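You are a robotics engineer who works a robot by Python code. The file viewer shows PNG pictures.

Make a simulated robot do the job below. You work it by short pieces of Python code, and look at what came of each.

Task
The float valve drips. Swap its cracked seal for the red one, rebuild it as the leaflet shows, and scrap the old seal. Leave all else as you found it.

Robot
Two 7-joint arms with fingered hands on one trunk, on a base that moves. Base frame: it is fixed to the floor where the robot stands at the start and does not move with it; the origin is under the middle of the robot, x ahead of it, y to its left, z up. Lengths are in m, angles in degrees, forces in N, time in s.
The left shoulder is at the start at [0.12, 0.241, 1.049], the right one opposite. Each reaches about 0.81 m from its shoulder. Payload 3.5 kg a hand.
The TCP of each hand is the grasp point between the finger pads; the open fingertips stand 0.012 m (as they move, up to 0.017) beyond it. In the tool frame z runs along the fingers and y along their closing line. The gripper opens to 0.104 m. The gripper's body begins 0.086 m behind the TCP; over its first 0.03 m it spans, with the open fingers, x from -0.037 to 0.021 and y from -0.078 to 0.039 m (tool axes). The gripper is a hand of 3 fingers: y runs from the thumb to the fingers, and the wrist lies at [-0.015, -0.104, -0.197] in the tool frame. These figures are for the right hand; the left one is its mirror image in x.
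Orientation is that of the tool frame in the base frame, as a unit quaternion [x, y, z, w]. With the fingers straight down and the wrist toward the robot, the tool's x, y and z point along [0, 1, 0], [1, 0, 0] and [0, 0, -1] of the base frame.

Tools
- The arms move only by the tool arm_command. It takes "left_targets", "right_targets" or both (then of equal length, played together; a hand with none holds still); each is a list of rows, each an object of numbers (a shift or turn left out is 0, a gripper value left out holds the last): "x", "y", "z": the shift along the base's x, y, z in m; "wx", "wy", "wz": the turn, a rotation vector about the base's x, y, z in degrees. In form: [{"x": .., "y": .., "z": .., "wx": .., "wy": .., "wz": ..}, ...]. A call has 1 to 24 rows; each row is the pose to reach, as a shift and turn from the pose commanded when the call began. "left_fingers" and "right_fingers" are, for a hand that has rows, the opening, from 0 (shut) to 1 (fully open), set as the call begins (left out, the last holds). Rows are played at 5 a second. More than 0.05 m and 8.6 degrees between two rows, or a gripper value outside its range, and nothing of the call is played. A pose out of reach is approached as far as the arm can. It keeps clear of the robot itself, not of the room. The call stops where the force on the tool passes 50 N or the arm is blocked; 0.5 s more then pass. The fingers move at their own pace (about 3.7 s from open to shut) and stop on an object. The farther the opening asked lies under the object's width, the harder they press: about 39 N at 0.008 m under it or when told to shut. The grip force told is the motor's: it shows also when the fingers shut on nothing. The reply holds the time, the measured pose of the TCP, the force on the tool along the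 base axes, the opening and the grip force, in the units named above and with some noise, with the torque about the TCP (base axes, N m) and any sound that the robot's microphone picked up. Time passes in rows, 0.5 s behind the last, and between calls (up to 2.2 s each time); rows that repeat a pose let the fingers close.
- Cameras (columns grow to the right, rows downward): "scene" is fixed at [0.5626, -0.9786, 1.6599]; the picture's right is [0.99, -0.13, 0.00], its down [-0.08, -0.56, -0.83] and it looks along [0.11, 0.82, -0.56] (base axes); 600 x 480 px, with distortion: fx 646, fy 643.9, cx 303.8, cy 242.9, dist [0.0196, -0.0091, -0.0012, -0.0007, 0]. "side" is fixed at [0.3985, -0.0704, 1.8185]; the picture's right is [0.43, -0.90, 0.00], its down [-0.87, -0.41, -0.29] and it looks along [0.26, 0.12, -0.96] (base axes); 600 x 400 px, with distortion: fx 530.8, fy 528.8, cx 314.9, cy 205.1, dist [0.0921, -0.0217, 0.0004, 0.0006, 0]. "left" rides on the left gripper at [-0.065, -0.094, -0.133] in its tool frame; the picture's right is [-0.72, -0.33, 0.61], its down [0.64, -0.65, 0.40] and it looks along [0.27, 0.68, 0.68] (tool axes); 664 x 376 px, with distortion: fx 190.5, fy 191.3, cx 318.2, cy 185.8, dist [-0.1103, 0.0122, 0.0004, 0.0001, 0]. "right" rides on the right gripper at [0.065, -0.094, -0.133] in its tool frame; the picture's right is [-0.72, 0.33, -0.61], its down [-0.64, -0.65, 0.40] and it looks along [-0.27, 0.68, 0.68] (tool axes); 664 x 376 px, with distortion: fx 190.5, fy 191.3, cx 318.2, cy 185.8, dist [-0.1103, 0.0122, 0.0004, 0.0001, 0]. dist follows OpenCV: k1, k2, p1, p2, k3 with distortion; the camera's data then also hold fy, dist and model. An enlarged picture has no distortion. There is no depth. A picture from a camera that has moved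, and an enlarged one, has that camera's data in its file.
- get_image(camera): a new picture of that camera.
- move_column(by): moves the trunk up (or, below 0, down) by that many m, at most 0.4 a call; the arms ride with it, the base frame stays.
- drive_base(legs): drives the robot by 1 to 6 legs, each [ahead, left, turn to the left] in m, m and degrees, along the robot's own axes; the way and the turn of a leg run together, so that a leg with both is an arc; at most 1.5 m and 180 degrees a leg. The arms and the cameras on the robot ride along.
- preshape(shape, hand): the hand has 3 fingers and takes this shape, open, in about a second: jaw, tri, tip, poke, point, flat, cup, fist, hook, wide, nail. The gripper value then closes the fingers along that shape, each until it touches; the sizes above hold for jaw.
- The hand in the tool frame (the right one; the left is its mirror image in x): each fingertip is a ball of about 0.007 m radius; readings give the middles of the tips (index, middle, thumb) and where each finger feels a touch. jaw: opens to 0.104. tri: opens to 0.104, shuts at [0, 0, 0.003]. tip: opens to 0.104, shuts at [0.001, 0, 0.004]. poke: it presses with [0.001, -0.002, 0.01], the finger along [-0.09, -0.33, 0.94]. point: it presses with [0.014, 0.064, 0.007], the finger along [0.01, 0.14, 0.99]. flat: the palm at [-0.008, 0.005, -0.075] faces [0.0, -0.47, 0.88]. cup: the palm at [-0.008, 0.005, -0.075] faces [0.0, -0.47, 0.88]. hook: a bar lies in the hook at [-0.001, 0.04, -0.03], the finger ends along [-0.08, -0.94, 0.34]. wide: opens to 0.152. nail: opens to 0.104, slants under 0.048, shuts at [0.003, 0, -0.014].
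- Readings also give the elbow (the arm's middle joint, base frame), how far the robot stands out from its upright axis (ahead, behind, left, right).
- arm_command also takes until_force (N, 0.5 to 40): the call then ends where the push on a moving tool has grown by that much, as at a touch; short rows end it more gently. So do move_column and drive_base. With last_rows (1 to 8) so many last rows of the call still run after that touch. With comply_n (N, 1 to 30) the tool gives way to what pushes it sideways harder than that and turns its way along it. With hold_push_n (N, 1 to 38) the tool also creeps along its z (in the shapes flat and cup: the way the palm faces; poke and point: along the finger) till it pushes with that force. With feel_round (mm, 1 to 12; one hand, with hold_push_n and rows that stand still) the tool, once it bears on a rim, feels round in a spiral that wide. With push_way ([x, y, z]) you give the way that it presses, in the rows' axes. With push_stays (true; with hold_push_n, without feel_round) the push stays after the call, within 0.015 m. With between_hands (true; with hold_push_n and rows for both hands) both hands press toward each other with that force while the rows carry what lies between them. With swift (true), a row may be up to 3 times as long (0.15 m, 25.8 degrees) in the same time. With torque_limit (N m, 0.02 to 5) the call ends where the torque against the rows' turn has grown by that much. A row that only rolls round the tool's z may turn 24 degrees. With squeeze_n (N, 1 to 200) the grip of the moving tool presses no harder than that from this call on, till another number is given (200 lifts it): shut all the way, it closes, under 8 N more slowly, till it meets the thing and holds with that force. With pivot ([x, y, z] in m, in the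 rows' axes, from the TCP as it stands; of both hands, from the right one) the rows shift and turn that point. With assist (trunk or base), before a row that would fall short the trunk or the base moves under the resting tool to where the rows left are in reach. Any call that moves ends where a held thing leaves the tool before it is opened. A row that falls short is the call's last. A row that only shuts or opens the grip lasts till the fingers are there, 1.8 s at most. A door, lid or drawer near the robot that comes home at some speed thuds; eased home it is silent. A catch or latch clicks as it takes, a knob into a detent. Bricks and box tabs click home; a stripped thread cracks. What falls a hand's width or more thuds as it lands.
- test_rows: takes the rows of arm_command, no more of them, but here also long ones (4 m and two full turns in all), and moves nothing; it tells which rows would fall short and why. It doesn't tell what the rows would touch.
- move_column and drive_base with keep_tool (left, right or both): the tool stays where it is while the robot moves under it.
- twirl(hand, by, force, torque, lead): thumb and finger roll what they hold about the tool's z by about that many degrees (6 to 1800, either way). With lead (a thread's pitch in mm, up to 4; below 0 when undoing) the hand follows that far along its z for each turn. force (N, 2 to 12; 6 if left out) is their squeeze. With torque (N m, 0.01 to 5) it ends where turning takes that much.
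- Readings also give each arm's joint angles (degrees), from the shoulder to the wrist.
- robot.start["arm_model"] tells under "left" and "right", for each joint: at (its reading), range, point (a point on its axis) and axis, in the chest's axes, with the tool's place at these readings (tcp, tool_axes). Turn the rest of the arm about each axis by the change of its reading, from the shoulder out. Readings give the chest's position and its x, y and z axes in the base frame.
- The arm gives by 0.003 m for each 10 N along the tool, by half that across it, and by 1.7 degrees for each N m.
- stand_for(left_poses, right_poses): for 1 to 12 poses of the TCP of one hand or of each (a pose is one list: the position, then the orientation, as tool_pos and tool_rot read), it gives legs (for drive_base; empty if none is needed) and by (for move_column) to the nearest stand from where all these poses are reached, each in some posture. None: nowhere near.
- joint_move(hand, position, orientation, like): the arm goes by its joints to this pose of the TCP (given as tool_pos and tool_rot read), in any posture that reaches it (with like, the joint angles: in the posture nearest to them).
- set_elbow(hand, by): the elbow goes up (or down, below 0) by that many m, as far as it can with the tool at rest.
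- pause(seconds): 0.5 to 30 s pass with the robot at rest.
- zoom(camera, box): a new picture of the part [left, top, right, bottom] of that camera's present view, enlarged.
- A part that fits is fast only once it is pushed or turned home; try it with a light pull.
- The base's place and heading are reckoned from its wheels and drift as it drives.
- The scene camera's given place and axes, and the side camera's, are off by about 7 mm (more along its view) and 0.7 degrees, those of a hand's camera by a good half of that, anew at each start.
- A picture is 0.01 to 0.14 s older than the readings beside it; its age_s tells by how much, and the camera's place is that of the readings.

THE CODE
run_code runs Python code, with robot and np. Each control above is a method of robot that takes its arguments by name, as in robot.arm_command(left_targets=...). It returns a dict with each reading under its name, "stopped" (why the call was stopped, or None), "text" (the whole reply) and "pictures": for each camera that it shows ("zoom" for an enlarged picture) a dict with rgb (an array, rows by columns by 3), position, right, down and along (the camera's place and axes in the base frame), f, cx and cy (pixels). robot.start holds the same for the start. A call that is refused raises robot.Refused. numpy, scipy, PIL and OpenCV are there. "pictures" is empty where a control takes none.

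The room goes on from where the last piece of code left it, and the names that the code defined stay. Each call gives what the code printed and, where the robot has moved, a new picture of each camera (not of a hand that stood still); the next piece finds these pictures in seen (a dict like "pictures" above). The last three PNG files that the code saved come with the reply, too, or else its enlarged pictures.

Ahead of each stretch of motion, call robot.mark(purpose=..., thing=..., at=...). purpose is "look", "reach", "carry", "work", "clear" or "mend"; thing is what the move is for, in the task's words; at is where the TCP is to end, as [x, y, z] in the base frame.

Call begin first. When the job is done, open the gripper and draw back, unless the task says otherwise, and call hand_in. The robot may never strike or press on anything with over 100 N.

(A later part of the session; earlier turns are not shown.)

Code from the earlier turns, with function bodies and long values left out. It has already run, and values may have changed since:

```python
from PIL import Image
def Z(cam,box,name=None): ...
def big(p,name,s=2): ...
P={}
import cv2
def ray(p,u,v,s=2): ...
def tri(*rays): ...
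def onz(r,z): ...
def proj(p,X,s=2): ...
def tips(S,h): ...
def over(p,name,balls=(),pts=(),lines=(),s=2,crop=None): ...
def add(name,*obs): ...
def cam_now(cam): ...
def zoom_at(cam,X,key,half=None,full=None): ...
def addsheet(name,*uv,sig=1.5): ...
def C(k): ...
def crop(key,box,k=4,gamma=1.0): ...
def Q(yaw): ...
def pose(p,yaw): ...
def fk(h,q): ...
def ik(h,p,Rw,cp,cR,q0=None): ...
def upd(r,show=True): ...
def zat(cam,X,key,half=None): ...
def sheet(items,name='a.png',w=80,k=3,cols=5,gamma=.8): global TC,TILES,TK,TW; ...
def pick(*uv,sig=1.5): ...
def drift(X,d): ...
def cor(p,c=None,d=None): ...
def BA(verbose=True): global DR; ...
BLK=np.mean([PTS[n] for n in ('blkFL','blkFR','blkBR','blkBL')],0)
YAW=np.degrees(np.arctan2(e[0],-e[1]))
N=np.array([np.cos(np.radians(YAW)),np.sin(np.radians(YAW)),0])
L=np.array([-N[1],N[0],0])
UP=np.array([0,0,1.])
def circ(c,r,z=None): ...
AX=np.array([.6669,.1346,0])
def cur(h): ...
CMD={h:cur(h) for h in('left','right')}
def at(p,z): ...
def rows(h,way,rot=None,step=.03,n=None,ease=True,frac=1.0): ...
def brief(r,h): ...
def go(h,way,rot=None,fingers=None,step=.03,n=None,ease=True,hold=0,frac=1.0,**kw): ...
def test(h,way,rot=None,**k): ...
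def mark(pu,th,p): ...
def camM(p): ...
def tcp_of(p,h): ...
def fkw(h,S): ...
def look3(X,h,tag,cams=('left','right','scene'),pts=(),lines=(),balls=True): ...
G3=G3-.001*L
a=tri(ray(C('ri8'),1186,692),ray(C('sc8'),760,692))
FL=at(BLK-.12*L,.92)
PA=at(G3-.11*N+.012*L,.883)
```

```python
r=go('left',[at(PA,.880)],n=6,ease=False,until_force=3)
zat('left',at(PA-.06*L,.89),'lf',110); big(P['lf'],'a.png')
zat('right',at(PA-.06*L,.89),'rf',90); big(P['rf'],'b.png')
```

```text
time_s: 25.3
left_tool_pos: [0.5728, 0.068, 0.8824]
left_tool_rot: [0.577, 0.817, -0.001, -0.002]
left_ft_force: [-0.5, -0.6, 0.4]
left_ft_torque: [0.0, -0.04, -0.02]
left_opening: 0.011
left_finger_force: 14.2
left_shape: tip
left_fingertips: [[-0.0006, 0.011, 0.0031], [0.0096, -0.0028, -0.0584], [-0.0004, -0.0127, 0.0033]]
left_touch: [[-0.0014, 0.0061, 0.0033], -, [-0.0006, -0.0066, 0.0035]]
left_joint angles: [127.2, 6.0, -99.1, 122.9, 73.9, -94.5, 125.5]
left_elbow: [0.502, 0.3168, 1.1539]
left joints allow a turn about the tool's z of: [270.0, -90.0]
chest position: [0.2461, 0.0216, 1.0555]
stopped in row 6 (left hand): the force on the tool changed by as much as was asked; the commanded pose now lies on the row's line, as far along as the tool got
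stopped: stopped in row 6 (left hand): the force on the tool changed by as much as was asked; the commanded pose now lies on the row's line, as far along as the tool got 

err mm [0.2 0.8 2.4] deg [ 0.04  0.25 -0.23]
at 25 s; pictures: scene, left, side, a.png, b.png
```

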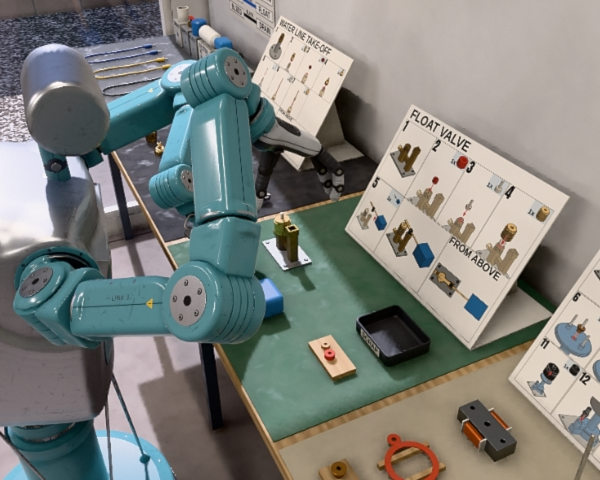

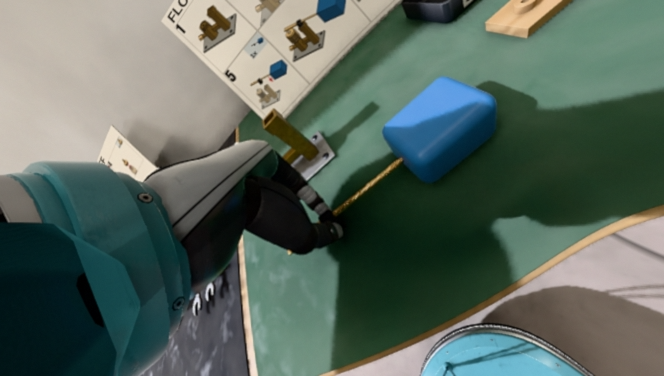

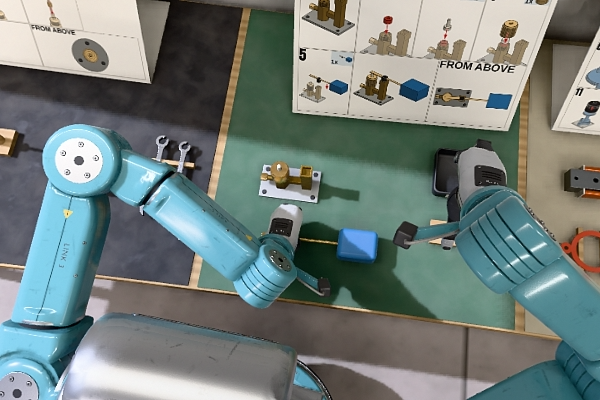

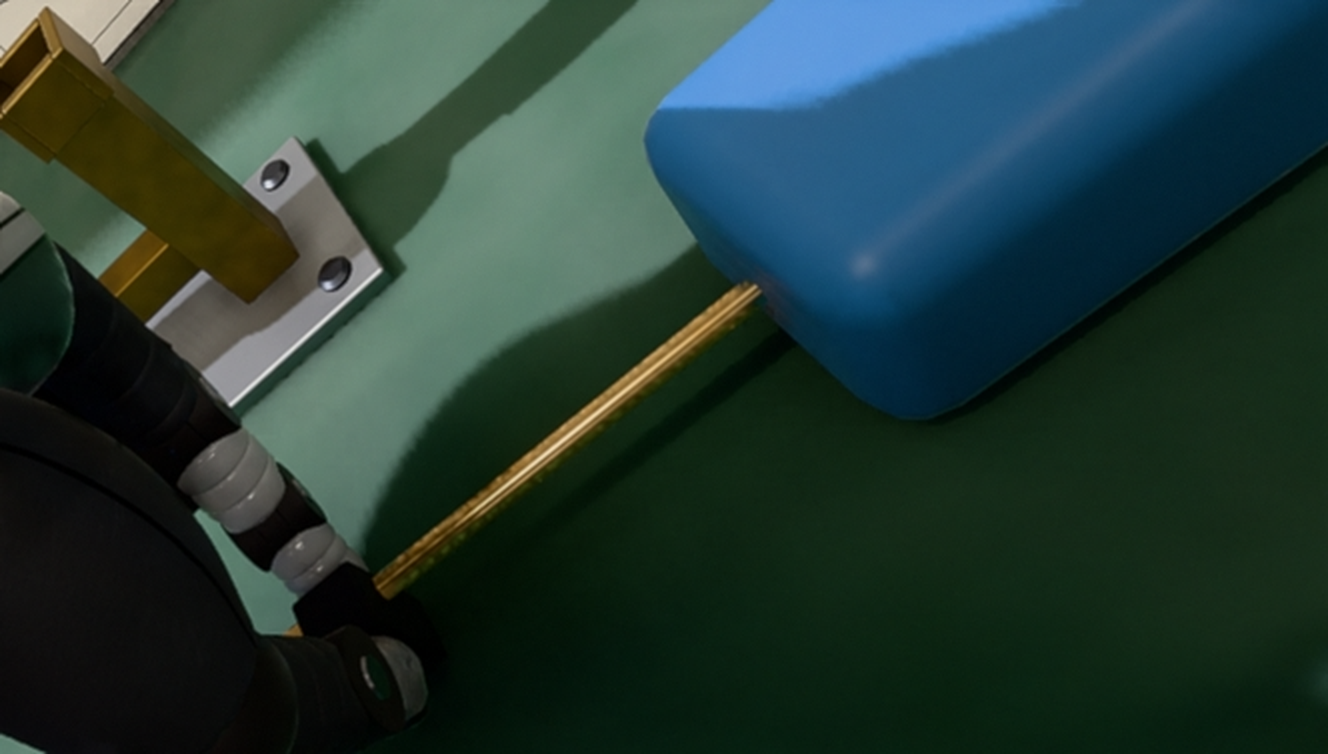

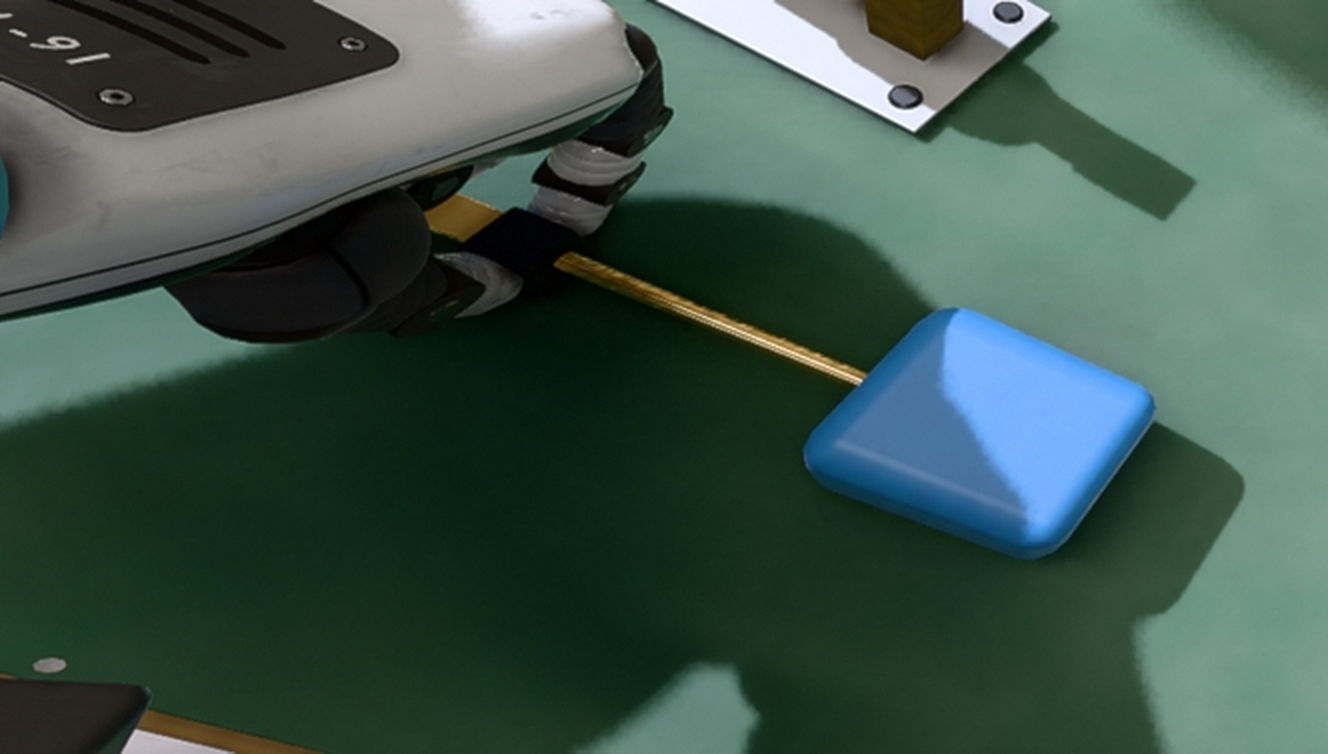

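```python
p0=CMD['left'][0]
mark('clear','float arm',at(p0,.93))
r=go('left',[p0],n=2,fingers=.24)
GC=at(AX,.9325)
mark('reach','cap',GC)
r=go('left',[at(p0,.92),at(p0+.012*N+.008*L,.972),at(AX-.03*N-.008*L,.99),at(AX,.972)],Q(YAW),fingers=.52,n=12)
look3(at(AX,.94),'left','9',lines=[circ(AX,.015,.939),circ(AX,.0172,.935),circ(AX,.0172,.907),circ(AX,.0033,.953)])
```

```text
time_s: 26.8
left_tool_pos: [0.5728, 0.068, 0.882]
left_tool_rot: [0.577, 0.817, -0.001, -0.002]
left_ft_force: [-0.2, -0.3, 0.0]
left_mean force: [-0.17, -0.09, 0.72]
left_ft_torque: [-0.01, -0.02, 0.01]
left_opening: 0.0241
left_finger_force: 0.0
left_shape: tip
left_fingertips: [[-0.0001, 0.0186, 0.004], [0.0076, -0.0036, -0.0483], [0.0003, -0.0199, 0.003]]
left_joint angles: [127.1, 6.0, -99.1, 122.9, 73.9, -94.5, 125.5]
left_elbow: [0.5033, 0.3176, 1.1533]
left joints allow a turn about the tool's z of: [270.0, -90.0]
chest position: [0.2462, 0.0216, 1.0555]
stopped: None 

err mm [ 0.   0.  -0.4] deg [ 0.04  0.25 -0.23]
time_s: 29.6
left_tool_pos: [0.6665, 0.1344, 0.9717]
left_tool_rot: [0.588, 0.809, -0.001, 0.002]
left_ft_force: [0.7, 0.2, 0.6]
left_ft_torque: [0.0, 0.01, 0.01]
left_opening: 0.0518
left_finger_force: 0.0
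left_shape: tip
left_fingertips: [[0.0006, 0.0333, 0.0035], [0.0076, -0.0036, -0.0483], [-0.0005, -0.0347, 0.0036]]
left_joint angles: [130.1, 19.5, -92.9, 107.8, 76.0, -91.4, 95.2]
left_elbow: [0.4738, 0.3834, 1.1646]
left joints allow a turn about the tool's z of: [170.0, -110.0]
chest position: [0.2462, 0.0216, 1.0555]
stopped: None 

err mm [-0.4 -0.2 -0.3] deg [-0.23 -0.12  0.21]
at 30 s; pictures: scene, left, side, a.png, b.png, c.png
```

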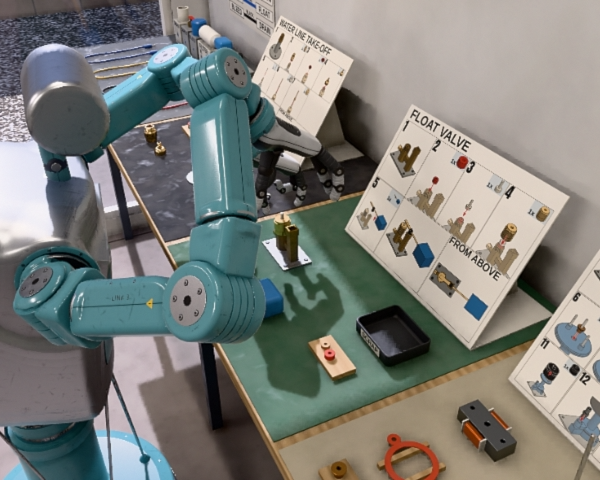

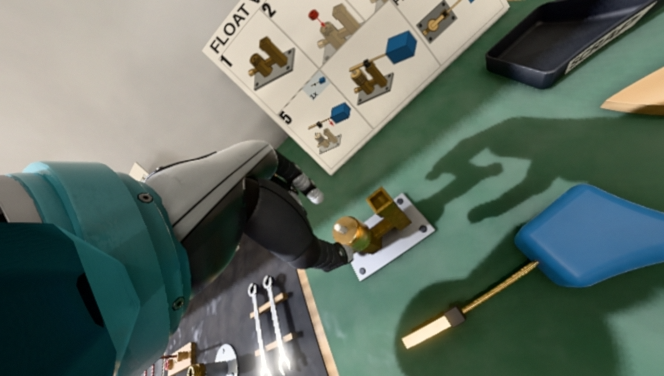

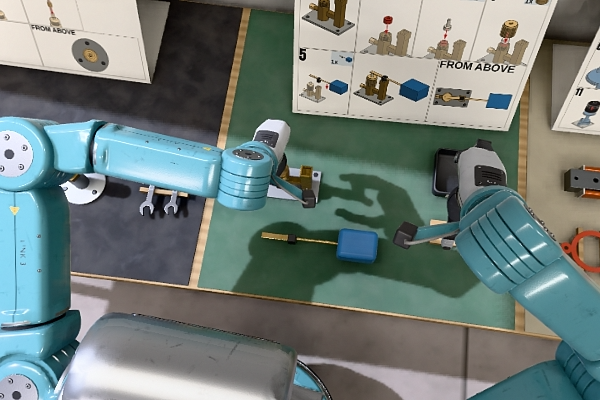

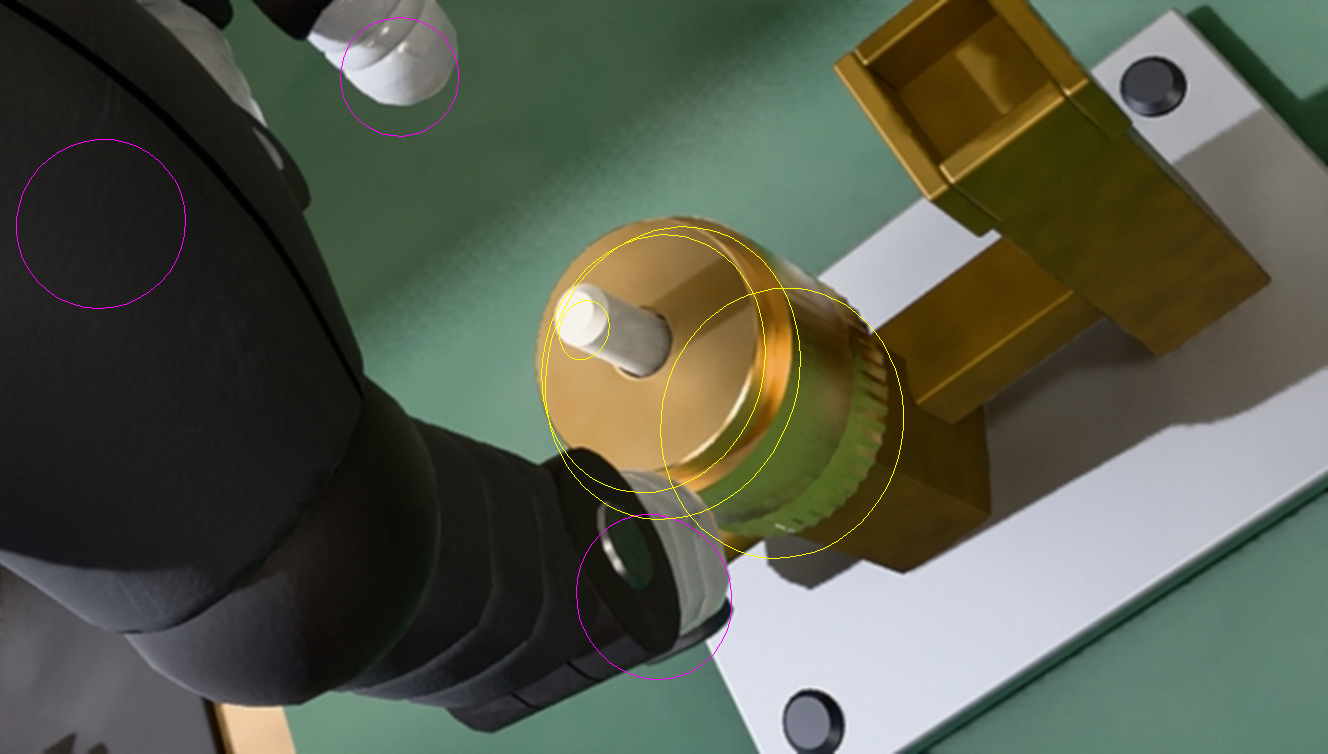

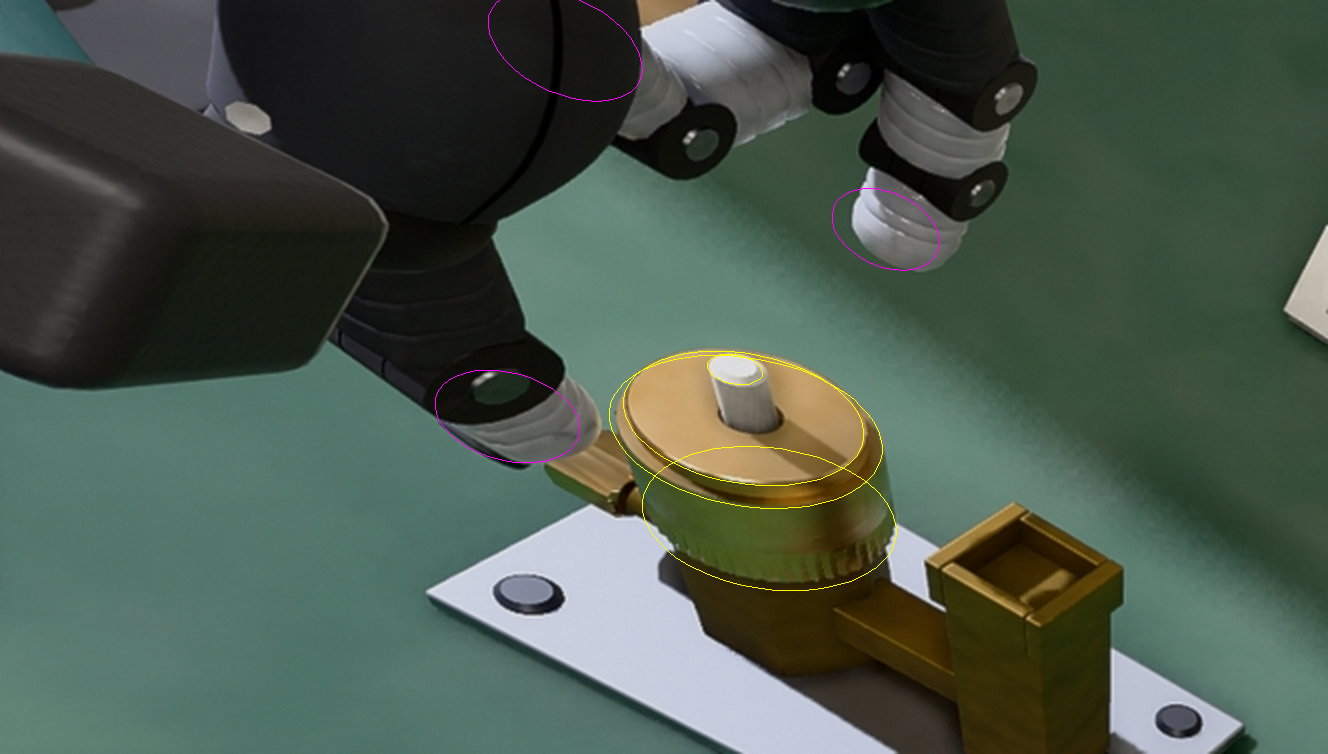

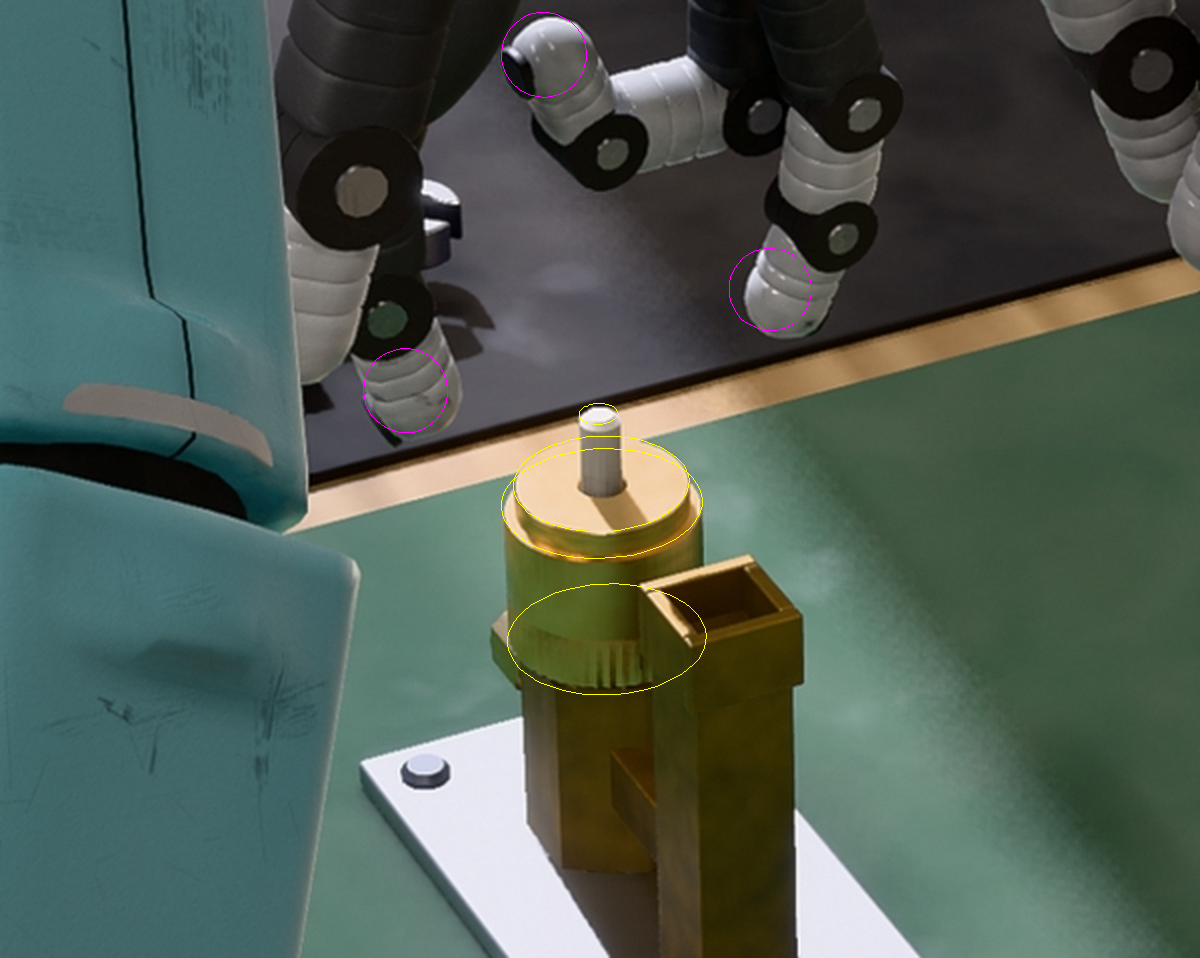

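```python
OFFL=.0013*L-.0004*N
GC=at(AX+OFFL,.9322)
r=go('left',[GC],n=4,fingers=.42)
mark('work','cap',GC+[0,0,.008])
r=upd(robot.twirl(hand='left',by=-150,force=10,lead=-2.5),False); brief(r,'left')
CL=[circ(AX,.015,.939),circ(AX,.0168,.9085)]
look3(at(AX,.93),'left','10',lines=CL,balls=False)
```

```text
time_s: 30.8
left_tool_pos: [0.6667, 0.1354, 0.931]
left_tool_rot: [0.591, 0.807, 0.001, 0.001]
left_ft_force: [-0.6, -0.4, -0.3]
left_ft_torque: [0.01, -0.02, -0.01]
left_opening: 0.0431
left_finger_force: 0.1
left_shape: tip
left_fingertips: [[0.0003, 0.029, 0.0036], [0.0076, -0.0036, -0.0483], [0.0001, -0.0297, 0.0024]]
left_joint angles: [126.7, 20.0, -96.5, 111.3, 71.4, -88.8, 98.8]
left_elbow: [0.4795, 0.3869, 1.1495]
left joints allow a turn about the tool's z of: [180.0, -120.0]
chest position: [0.246, 0.0215, 1.056]
stopped: None 

err mm [ 0.6 -0.3 -1.2] deg [ 0.03 -0.16 -0.2 ]
time_s: 54.0
left_tool_pos: [0.6705, 0.1273, 0.9315]
left_tool_rot: [0.369, 0.93, 0.0, 0.001]
left_ft_force: [0.4, 0.2, -0.2]
left_mean force: [0.45, 0.65, 0.01]
left_ft_torque: [0.01, 0.0, -0.03]
left_opening: 0.0376
left_finger_force: 0.0
left_shape: tip
left_fingertips: [[0.0002, 0.0258, 0.0046], [0.009, -0.0038, -0.0481], [0.0, -0.0261, 0.0031]]
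left_joint angles: [125.7, 8.3, -96.2, 98.2, 77.7, -104.8, 121.7]
left_elbow: [0.5031, 0.3274, 1.1483]
chest position: [0.2469, 0.0216, 1.0561]
fingers rolled: -150.0
strokes: 3
stopped: None
at 54 s; pictures: scene, left, side, a.png, b.png, c.png
```

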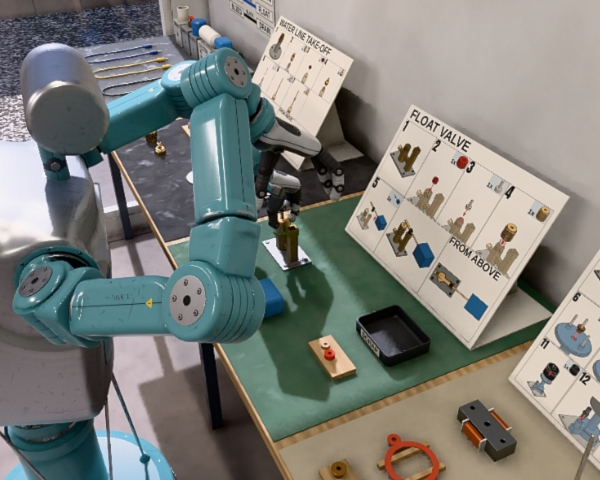

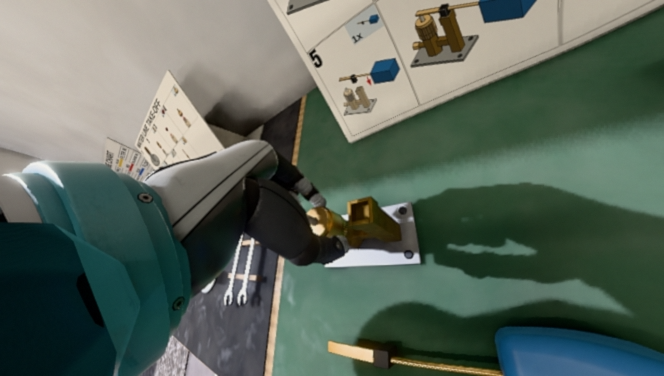

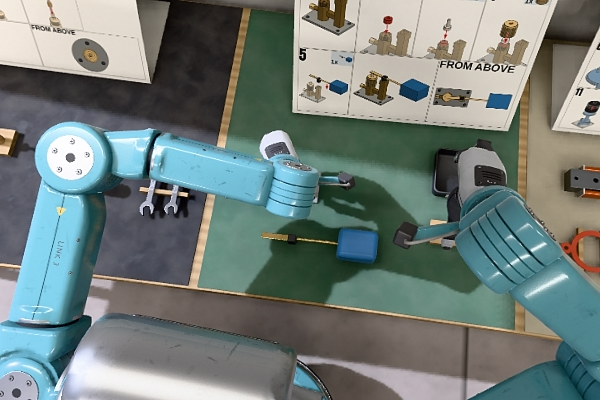

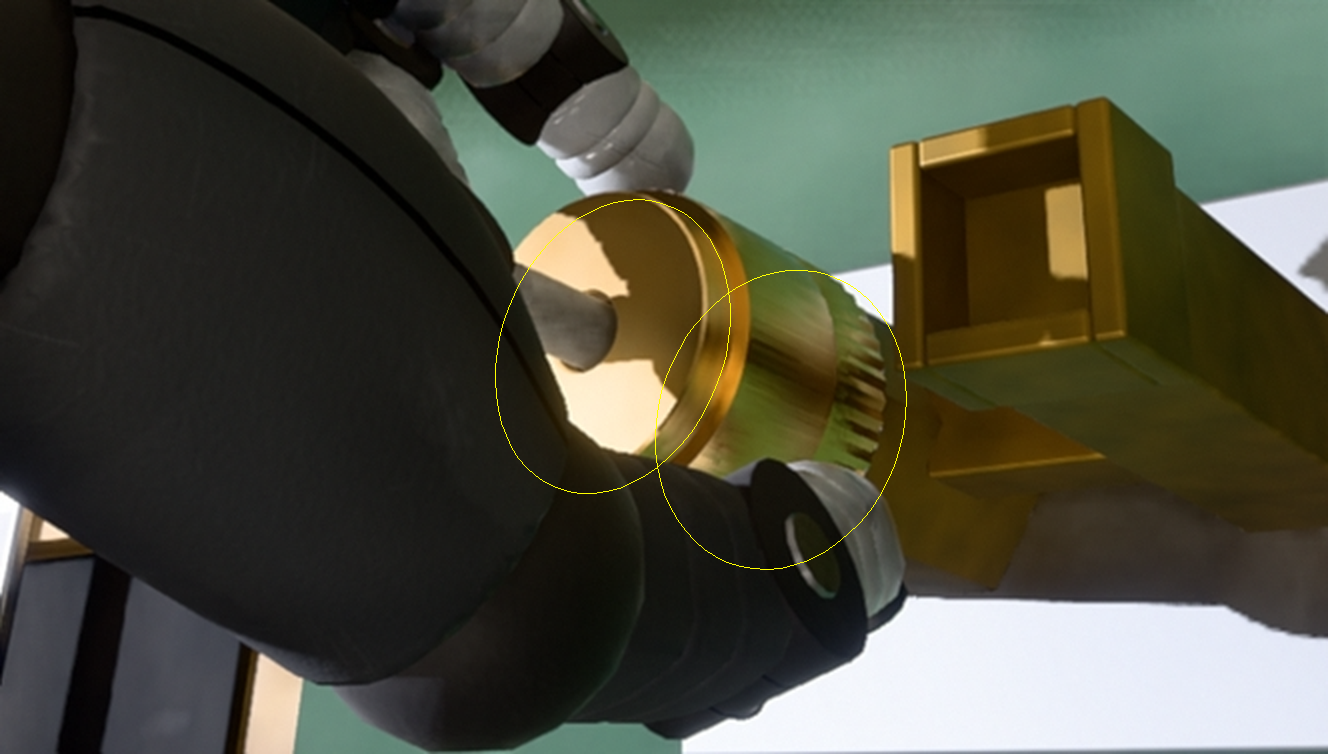

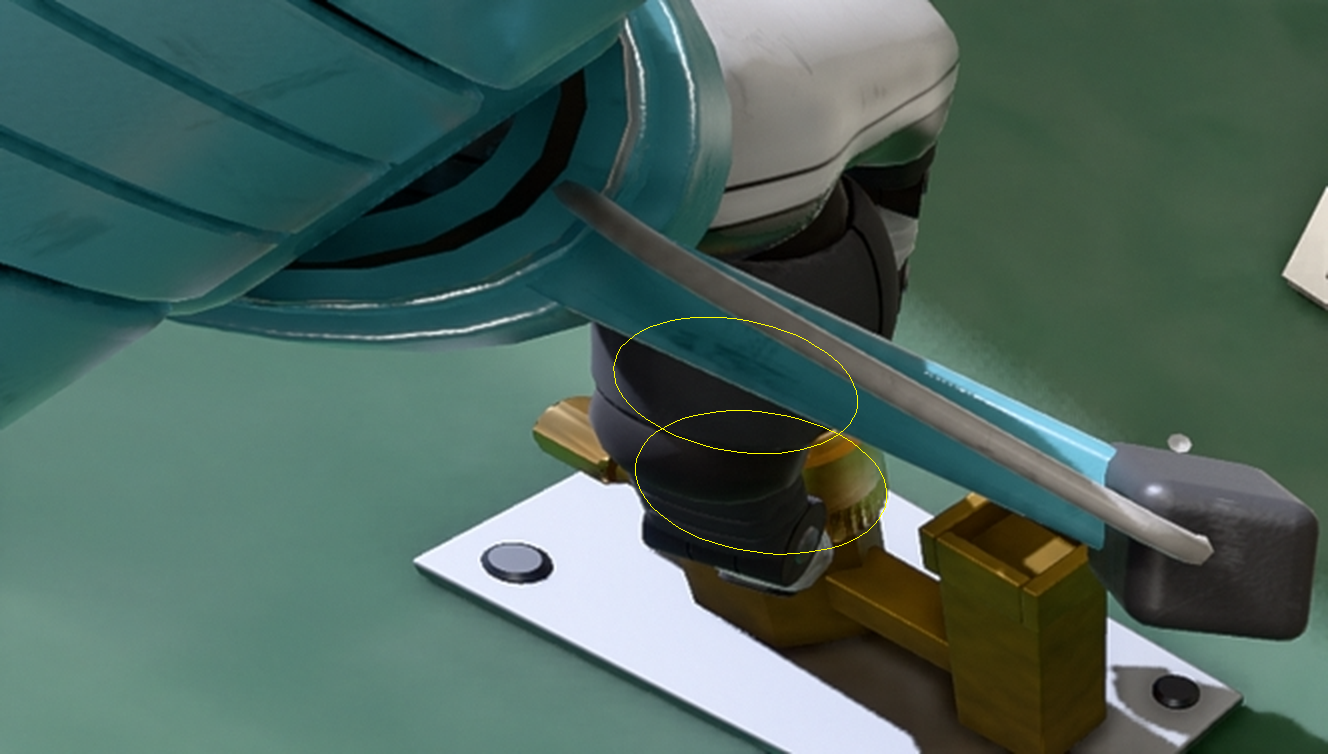

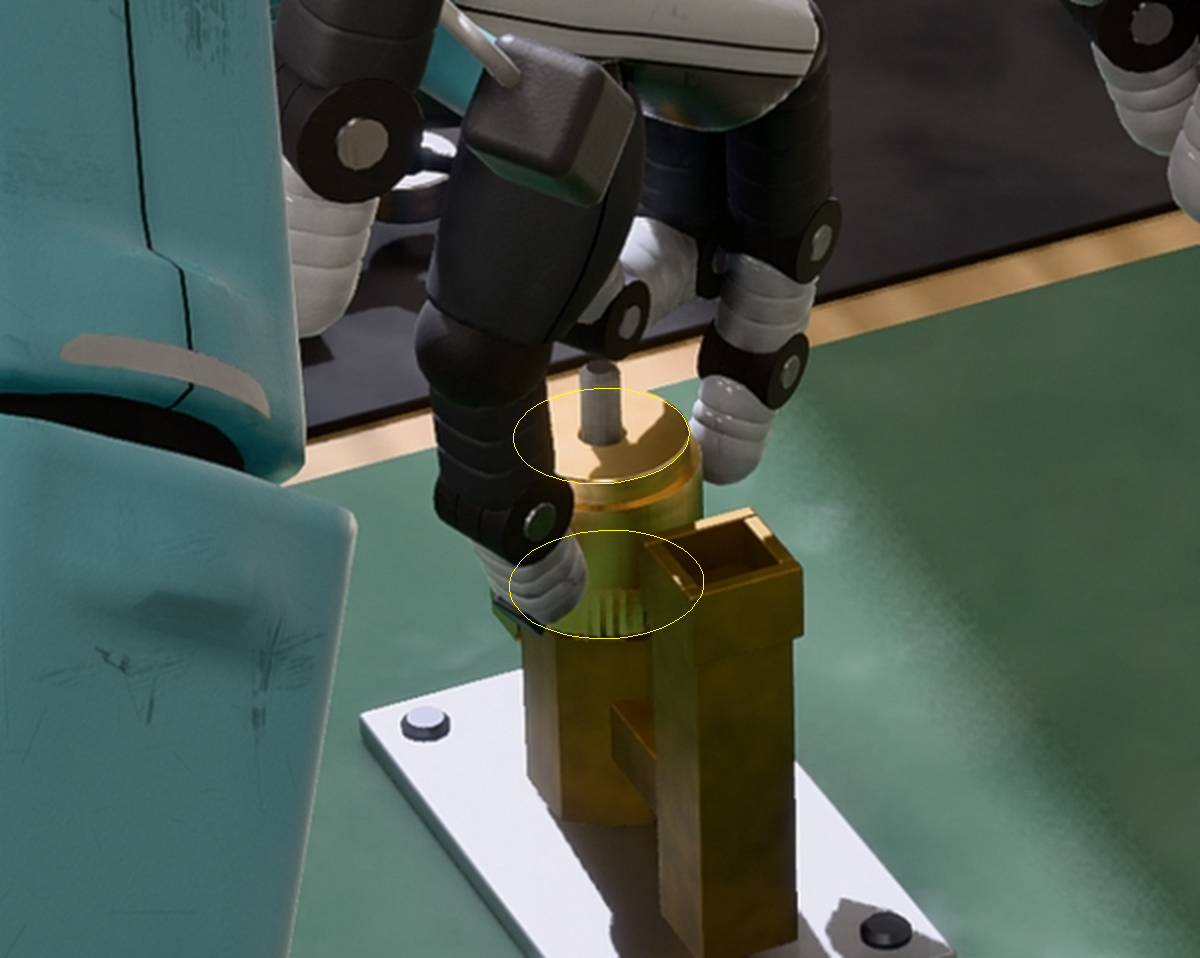

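```python
def patch(key,X,w=.05,px=500):
    p=C(key); d=np.array(X)-p['position']; d[2]=0; d/=np.linalg.norm(d); rt=np.array([d[1],-d[0],0])
    g=(np.arange(px)-(px-1)/2)*w/px
    W=np.array(X)+g[None,:,None]*rt-g[:,None,None]*UP-p['position']
    z=W@p['along']; u=p['f']*(W@p['right'])/z+p['cx']; v=p['f']*(W@p['down'])/z+p['cy']
    return cv2.remap(p['rgb'],u.astype(np.float32),v.astype(np.float32),cv2.INTER_CUBIC)
a=patch('sc9',at(AX,.925),px=600,w=.06); b=patch('sc10',at(AX,.925),px=600,w=.06)
Image.fromarray(np.hstack([a,b])).save('a.png')
def rise(a,b,box):
    x0,y0,x1,y1=box; m=cv2.matchTemplate(b[max(0,y0-80):y1+10,x0:x1],a[y0:y1,x0:x1],cv2.TM_CCOEFF_NORMED); return (y0-max(0,y0-80)-m.argmax())*.1,m.max()
print(rise(a,b,(280,235,340,310)),rise(a,b,(290,500,360,560)))
```

```text
(np.float64(0.6000000000000001), np.float32(0.6875966)) (np.float64(7.7), np.float32(0.46206552))
at 54 s; pictures: a.png
```

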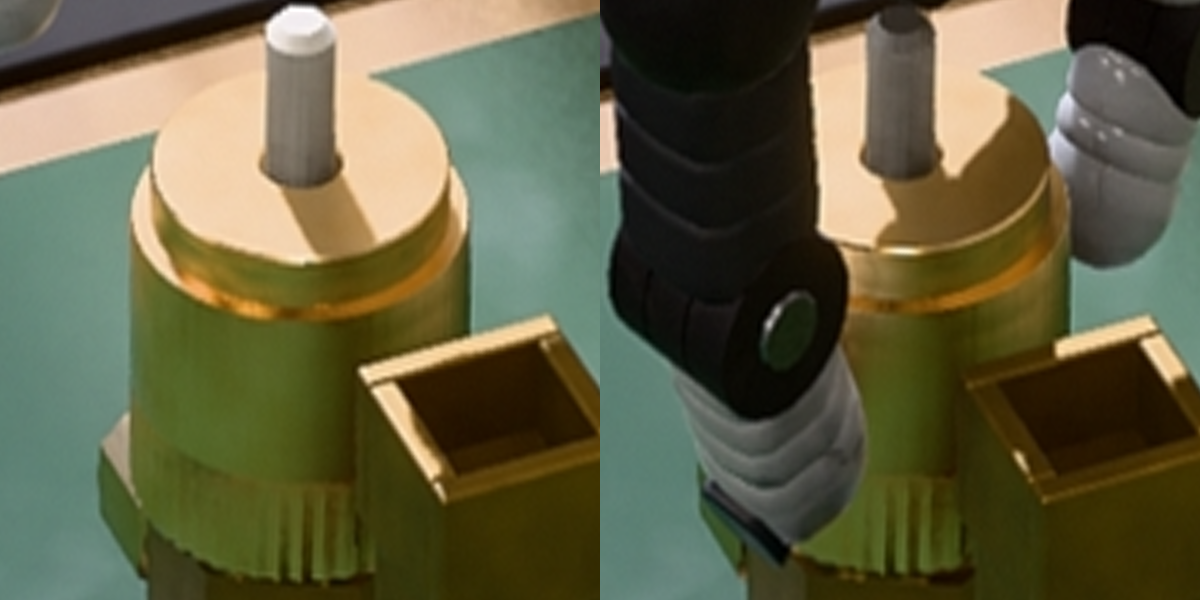

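```python
def yaw_of(r): 
    y=r.apply([0,1,0]); return np.degrees(np.arctan2(y[1],y[0]))
CMD['left']=(cur('left')[0],Q(yaw_of(cur('left')[1])))
def swing(h,p,yaw,fingers=None,nshift=2,dmax=16,**kw):
    p0,r0=CMD[h]; dy=yaw-yaw_of(r0); d=np.array(p)-p0; sg=np.sign(dy); rw=[]; a=0
    for i in range(nshift):
        a+=sg*min(4*(i+1),8,abs(dy)/nshift); rw.append(np.r_[d*(i+1)/nshift,0,0,a])
    rest=dy-a; n=int(np.ceil(abs(rest)/dmax+.5))
    if abs(rest)>.01:
        w=np.ones(n); w[-1]=.5
        for b in np.cumsum(w)/w.sum(): rw.append(np.r_[d,0,0,a+rest*b])
    a={h+'_targets':[dict(zip(('x','y','z','wx','wy','wz'),map(float,q))) for q in rw]}
    if fingers is not None: a[h+'_fingers']=fingers
    r=upd(robot.arm_command(**a,**kw),False); CMD[h]=(np.array(p,float),Q(yaw)) if not r['stopped'] else (cur(h)[0],Q(yaw_of(cur(h)[1]))); one(r,h); return r
def one(r,h):
    print(r['time_s'],'pos',np.array(r[h+'_tool_pos']),'yaw %.1f'%yaw_of(cur(h)[1]),'F',r[h+'_ft_force'],r.get(h+'_mean force',''),'T',r[h+'_ft_torque'],'open',r[h+'_opening'],r[h+'_finger_force'],'tips',r[h+'_fingertips'][0],r[h+'_fingertips'][2],'touch',r.get(h+'_touch'),'heard',r.get('heard'),r['stopped'])
def brief(r,h):
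    one(r,h); ex=[l for l in r['text'].split('\n') if not l.startswith(('right_','left_','trunk','robot x','stands','chest','time_s','heard','stopped','left joints','right joints'))]
    if ex: print('   ',ex)
ZC=.9328
r=swing('left',at(AX+OFFL,ZC),YAW-58,fingers=.44,nshift=3)
look3(at(AX,.93),'left','11',lines=CL,balls=True)
```

```text
56.0 pos [0.6693 0.1361 0.9356] yaw -40.2 F [0.0, -0.3, 0.1]  T [-0.01, -0.01, 0.01] open 0.0435 0.0 tips [0.0002, 0.0298, 0.0045] [0.0001, -0.0303, 0.0032] touch None heard None None
at 56 s; pictures: scene, left, side, a.png, b.png, c.png
```

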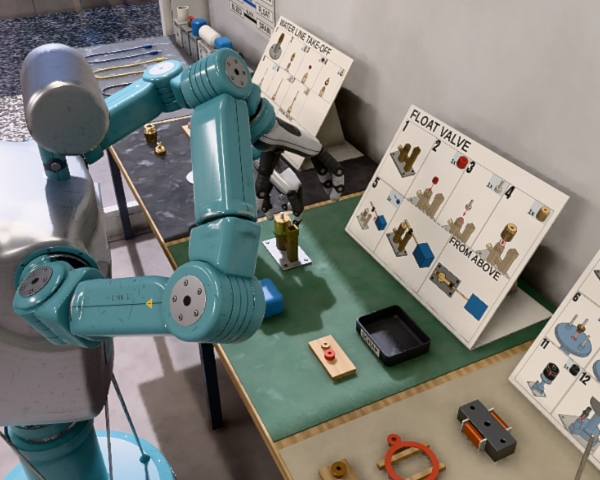

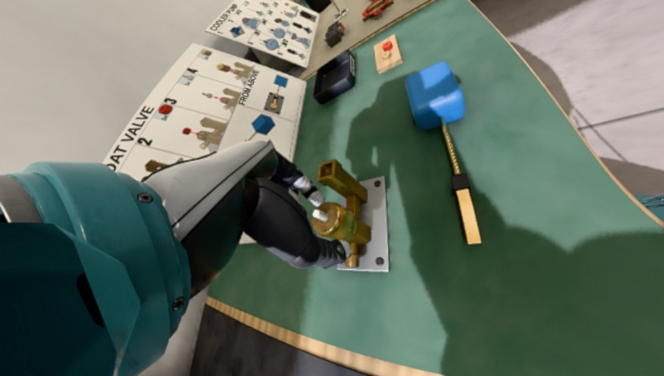

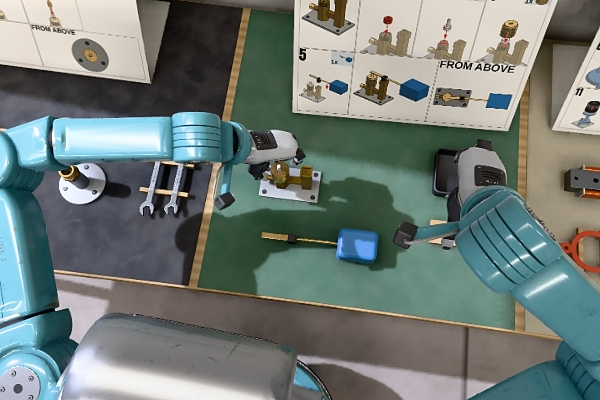

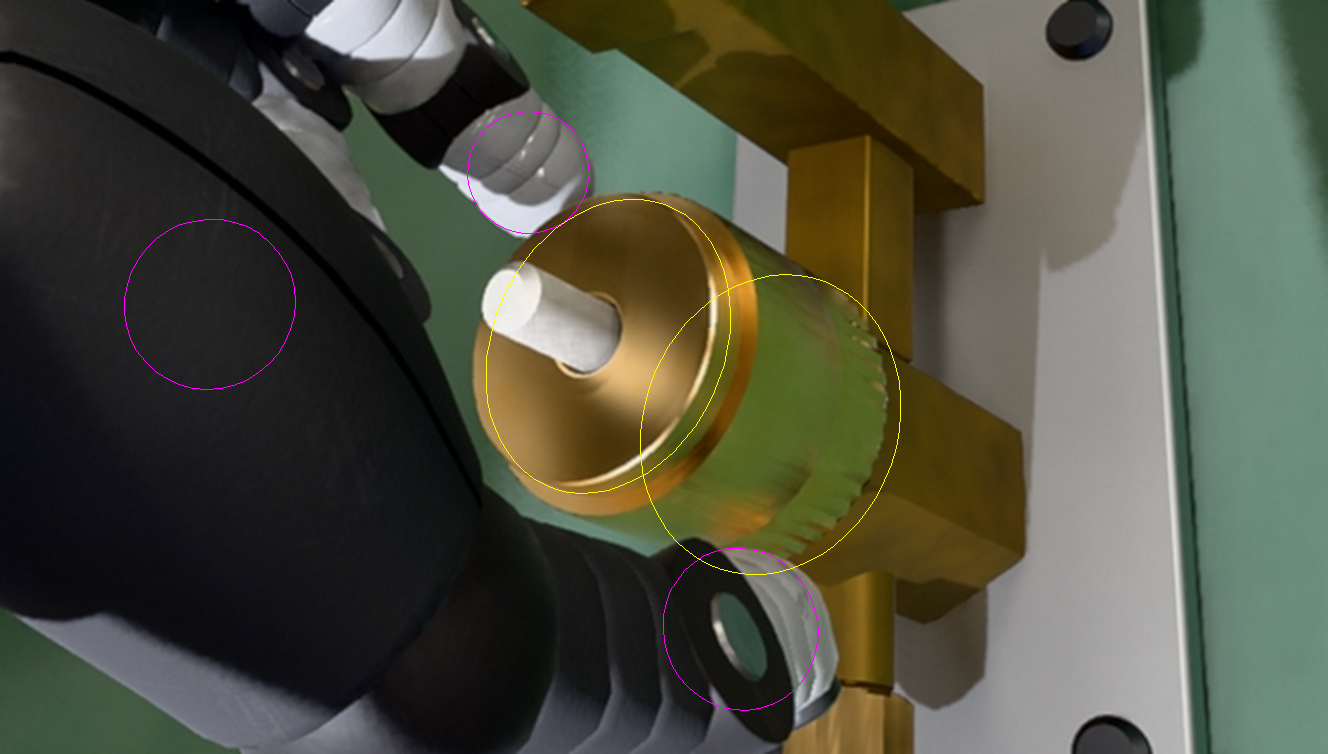

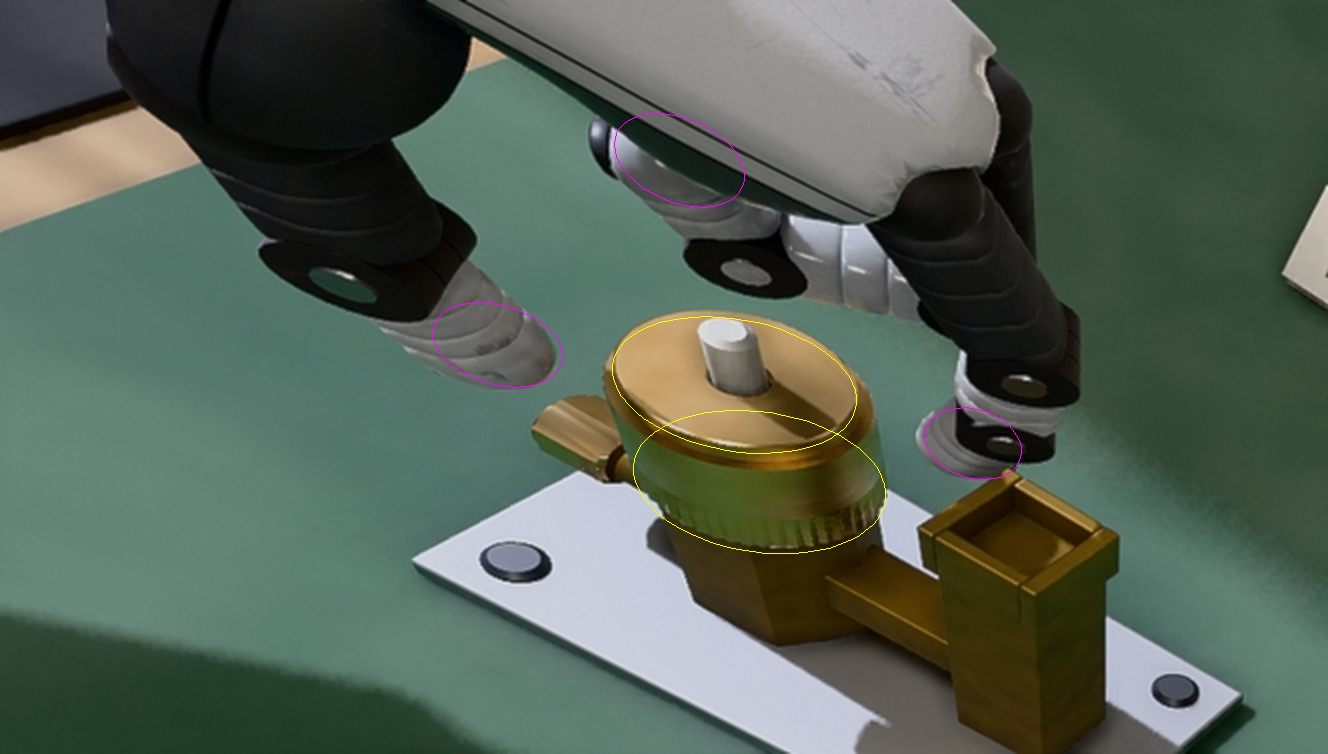

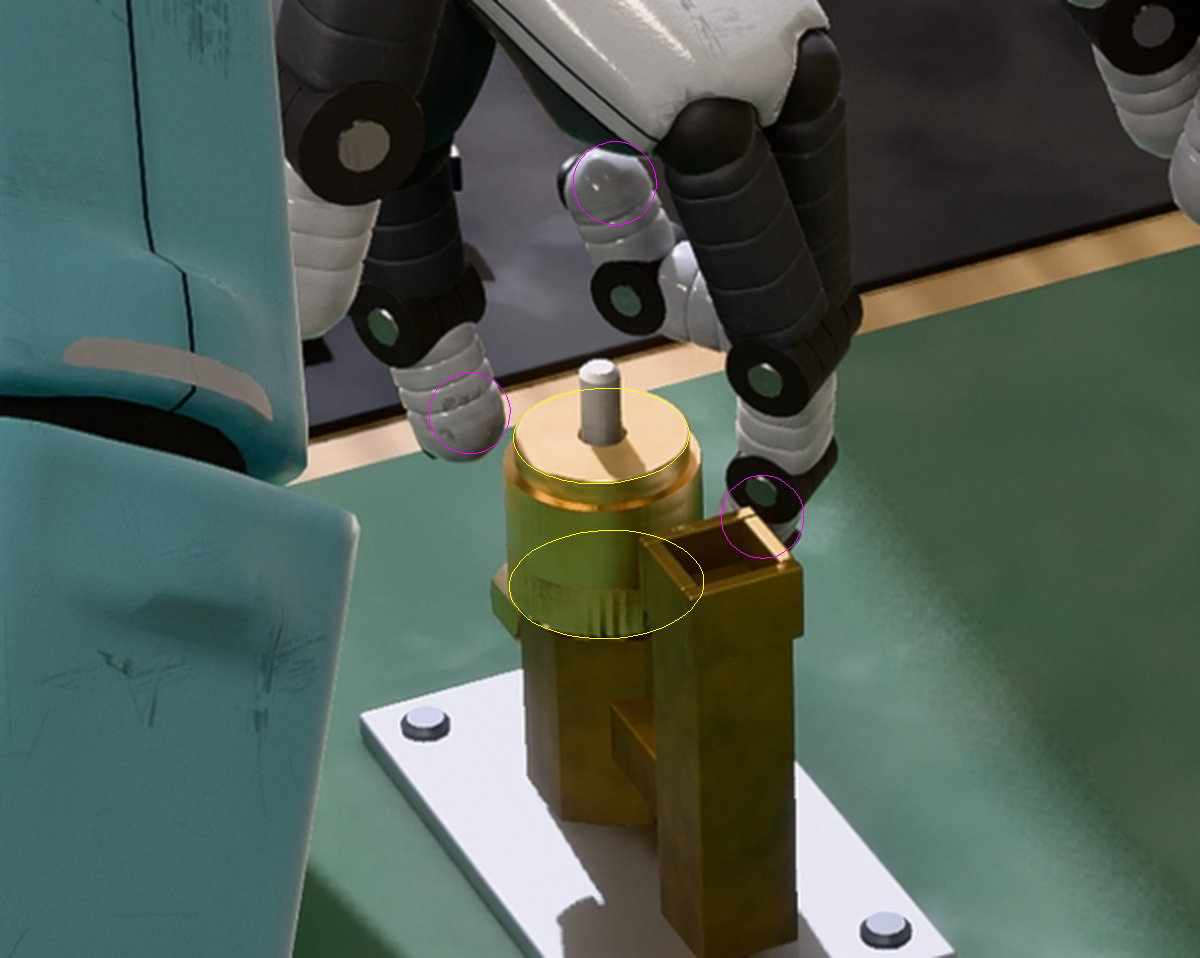

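```python
CMD['left']=(cur('left')[0],CMD['left'][1])
AL=AX+[.0003,.0004,0]
r=go('left',[at(AL,.933)],n=2,hold=5,fingers=0,squeeze_n=10)
def caprise():
    zat('scene',at(AX,.93),'scx'); b=patch('scx',at(AX,.925),px=600,w=.06); a=patch('sc9',at(AX,.925),px=600,w=.06)
    Image.fromarray(np.hstack([a,b])).save('c.png'); return rise(a,b,(290,240,350,310))
r=go('left',[at(AL,.935)],Q(YAW+58),n=15,ease=False)
print(caprise())
zat('left',at(AX,.93),'lx',70); big(P['lx'],'a.png')
```

```text
57.9 pos [0.6632 0.1351 0.9319] yaw -40.0 F [-0.3, 0.6, 0.2] [0.23, -0.59, 0.03] T [-0.03, -0.04, -0.03] open 0.0297 8.9 tips [-0.0014, 0.0234, 0.0036] [-0.0005, -0.0203, 0.0029] touch [[0.0005, 0.0181, 0.0038], None, [0.0012, -0.0144, 0.0034]] heard None None
err mm [-4.   0.1 -1.1] deg [ 0.05 -0.1   0.18]
61.4 pos [0.6647 0.1355 0.9335] yaw 75.8 F [2.6, -2.3, -2.8]  T [0.0, -0.01, -0.01] open 0.0294 9.5 tips [-0.0011, 0.0205, 0.0038] [0.0003, -0.0213, 0.0032] touch [[-0.0007, 0.0159, 0.0041], None, [0.0003, -0.0175, 0.0035]] heard None None
err mm [-2.5  0.5 -1.5] deg [ 0.26 -0.73 -0.02]
(np.float64(8.0), np.float32(-0.1284509))
at 61 s; pictures: scene, left, side, c.png, a.png
```

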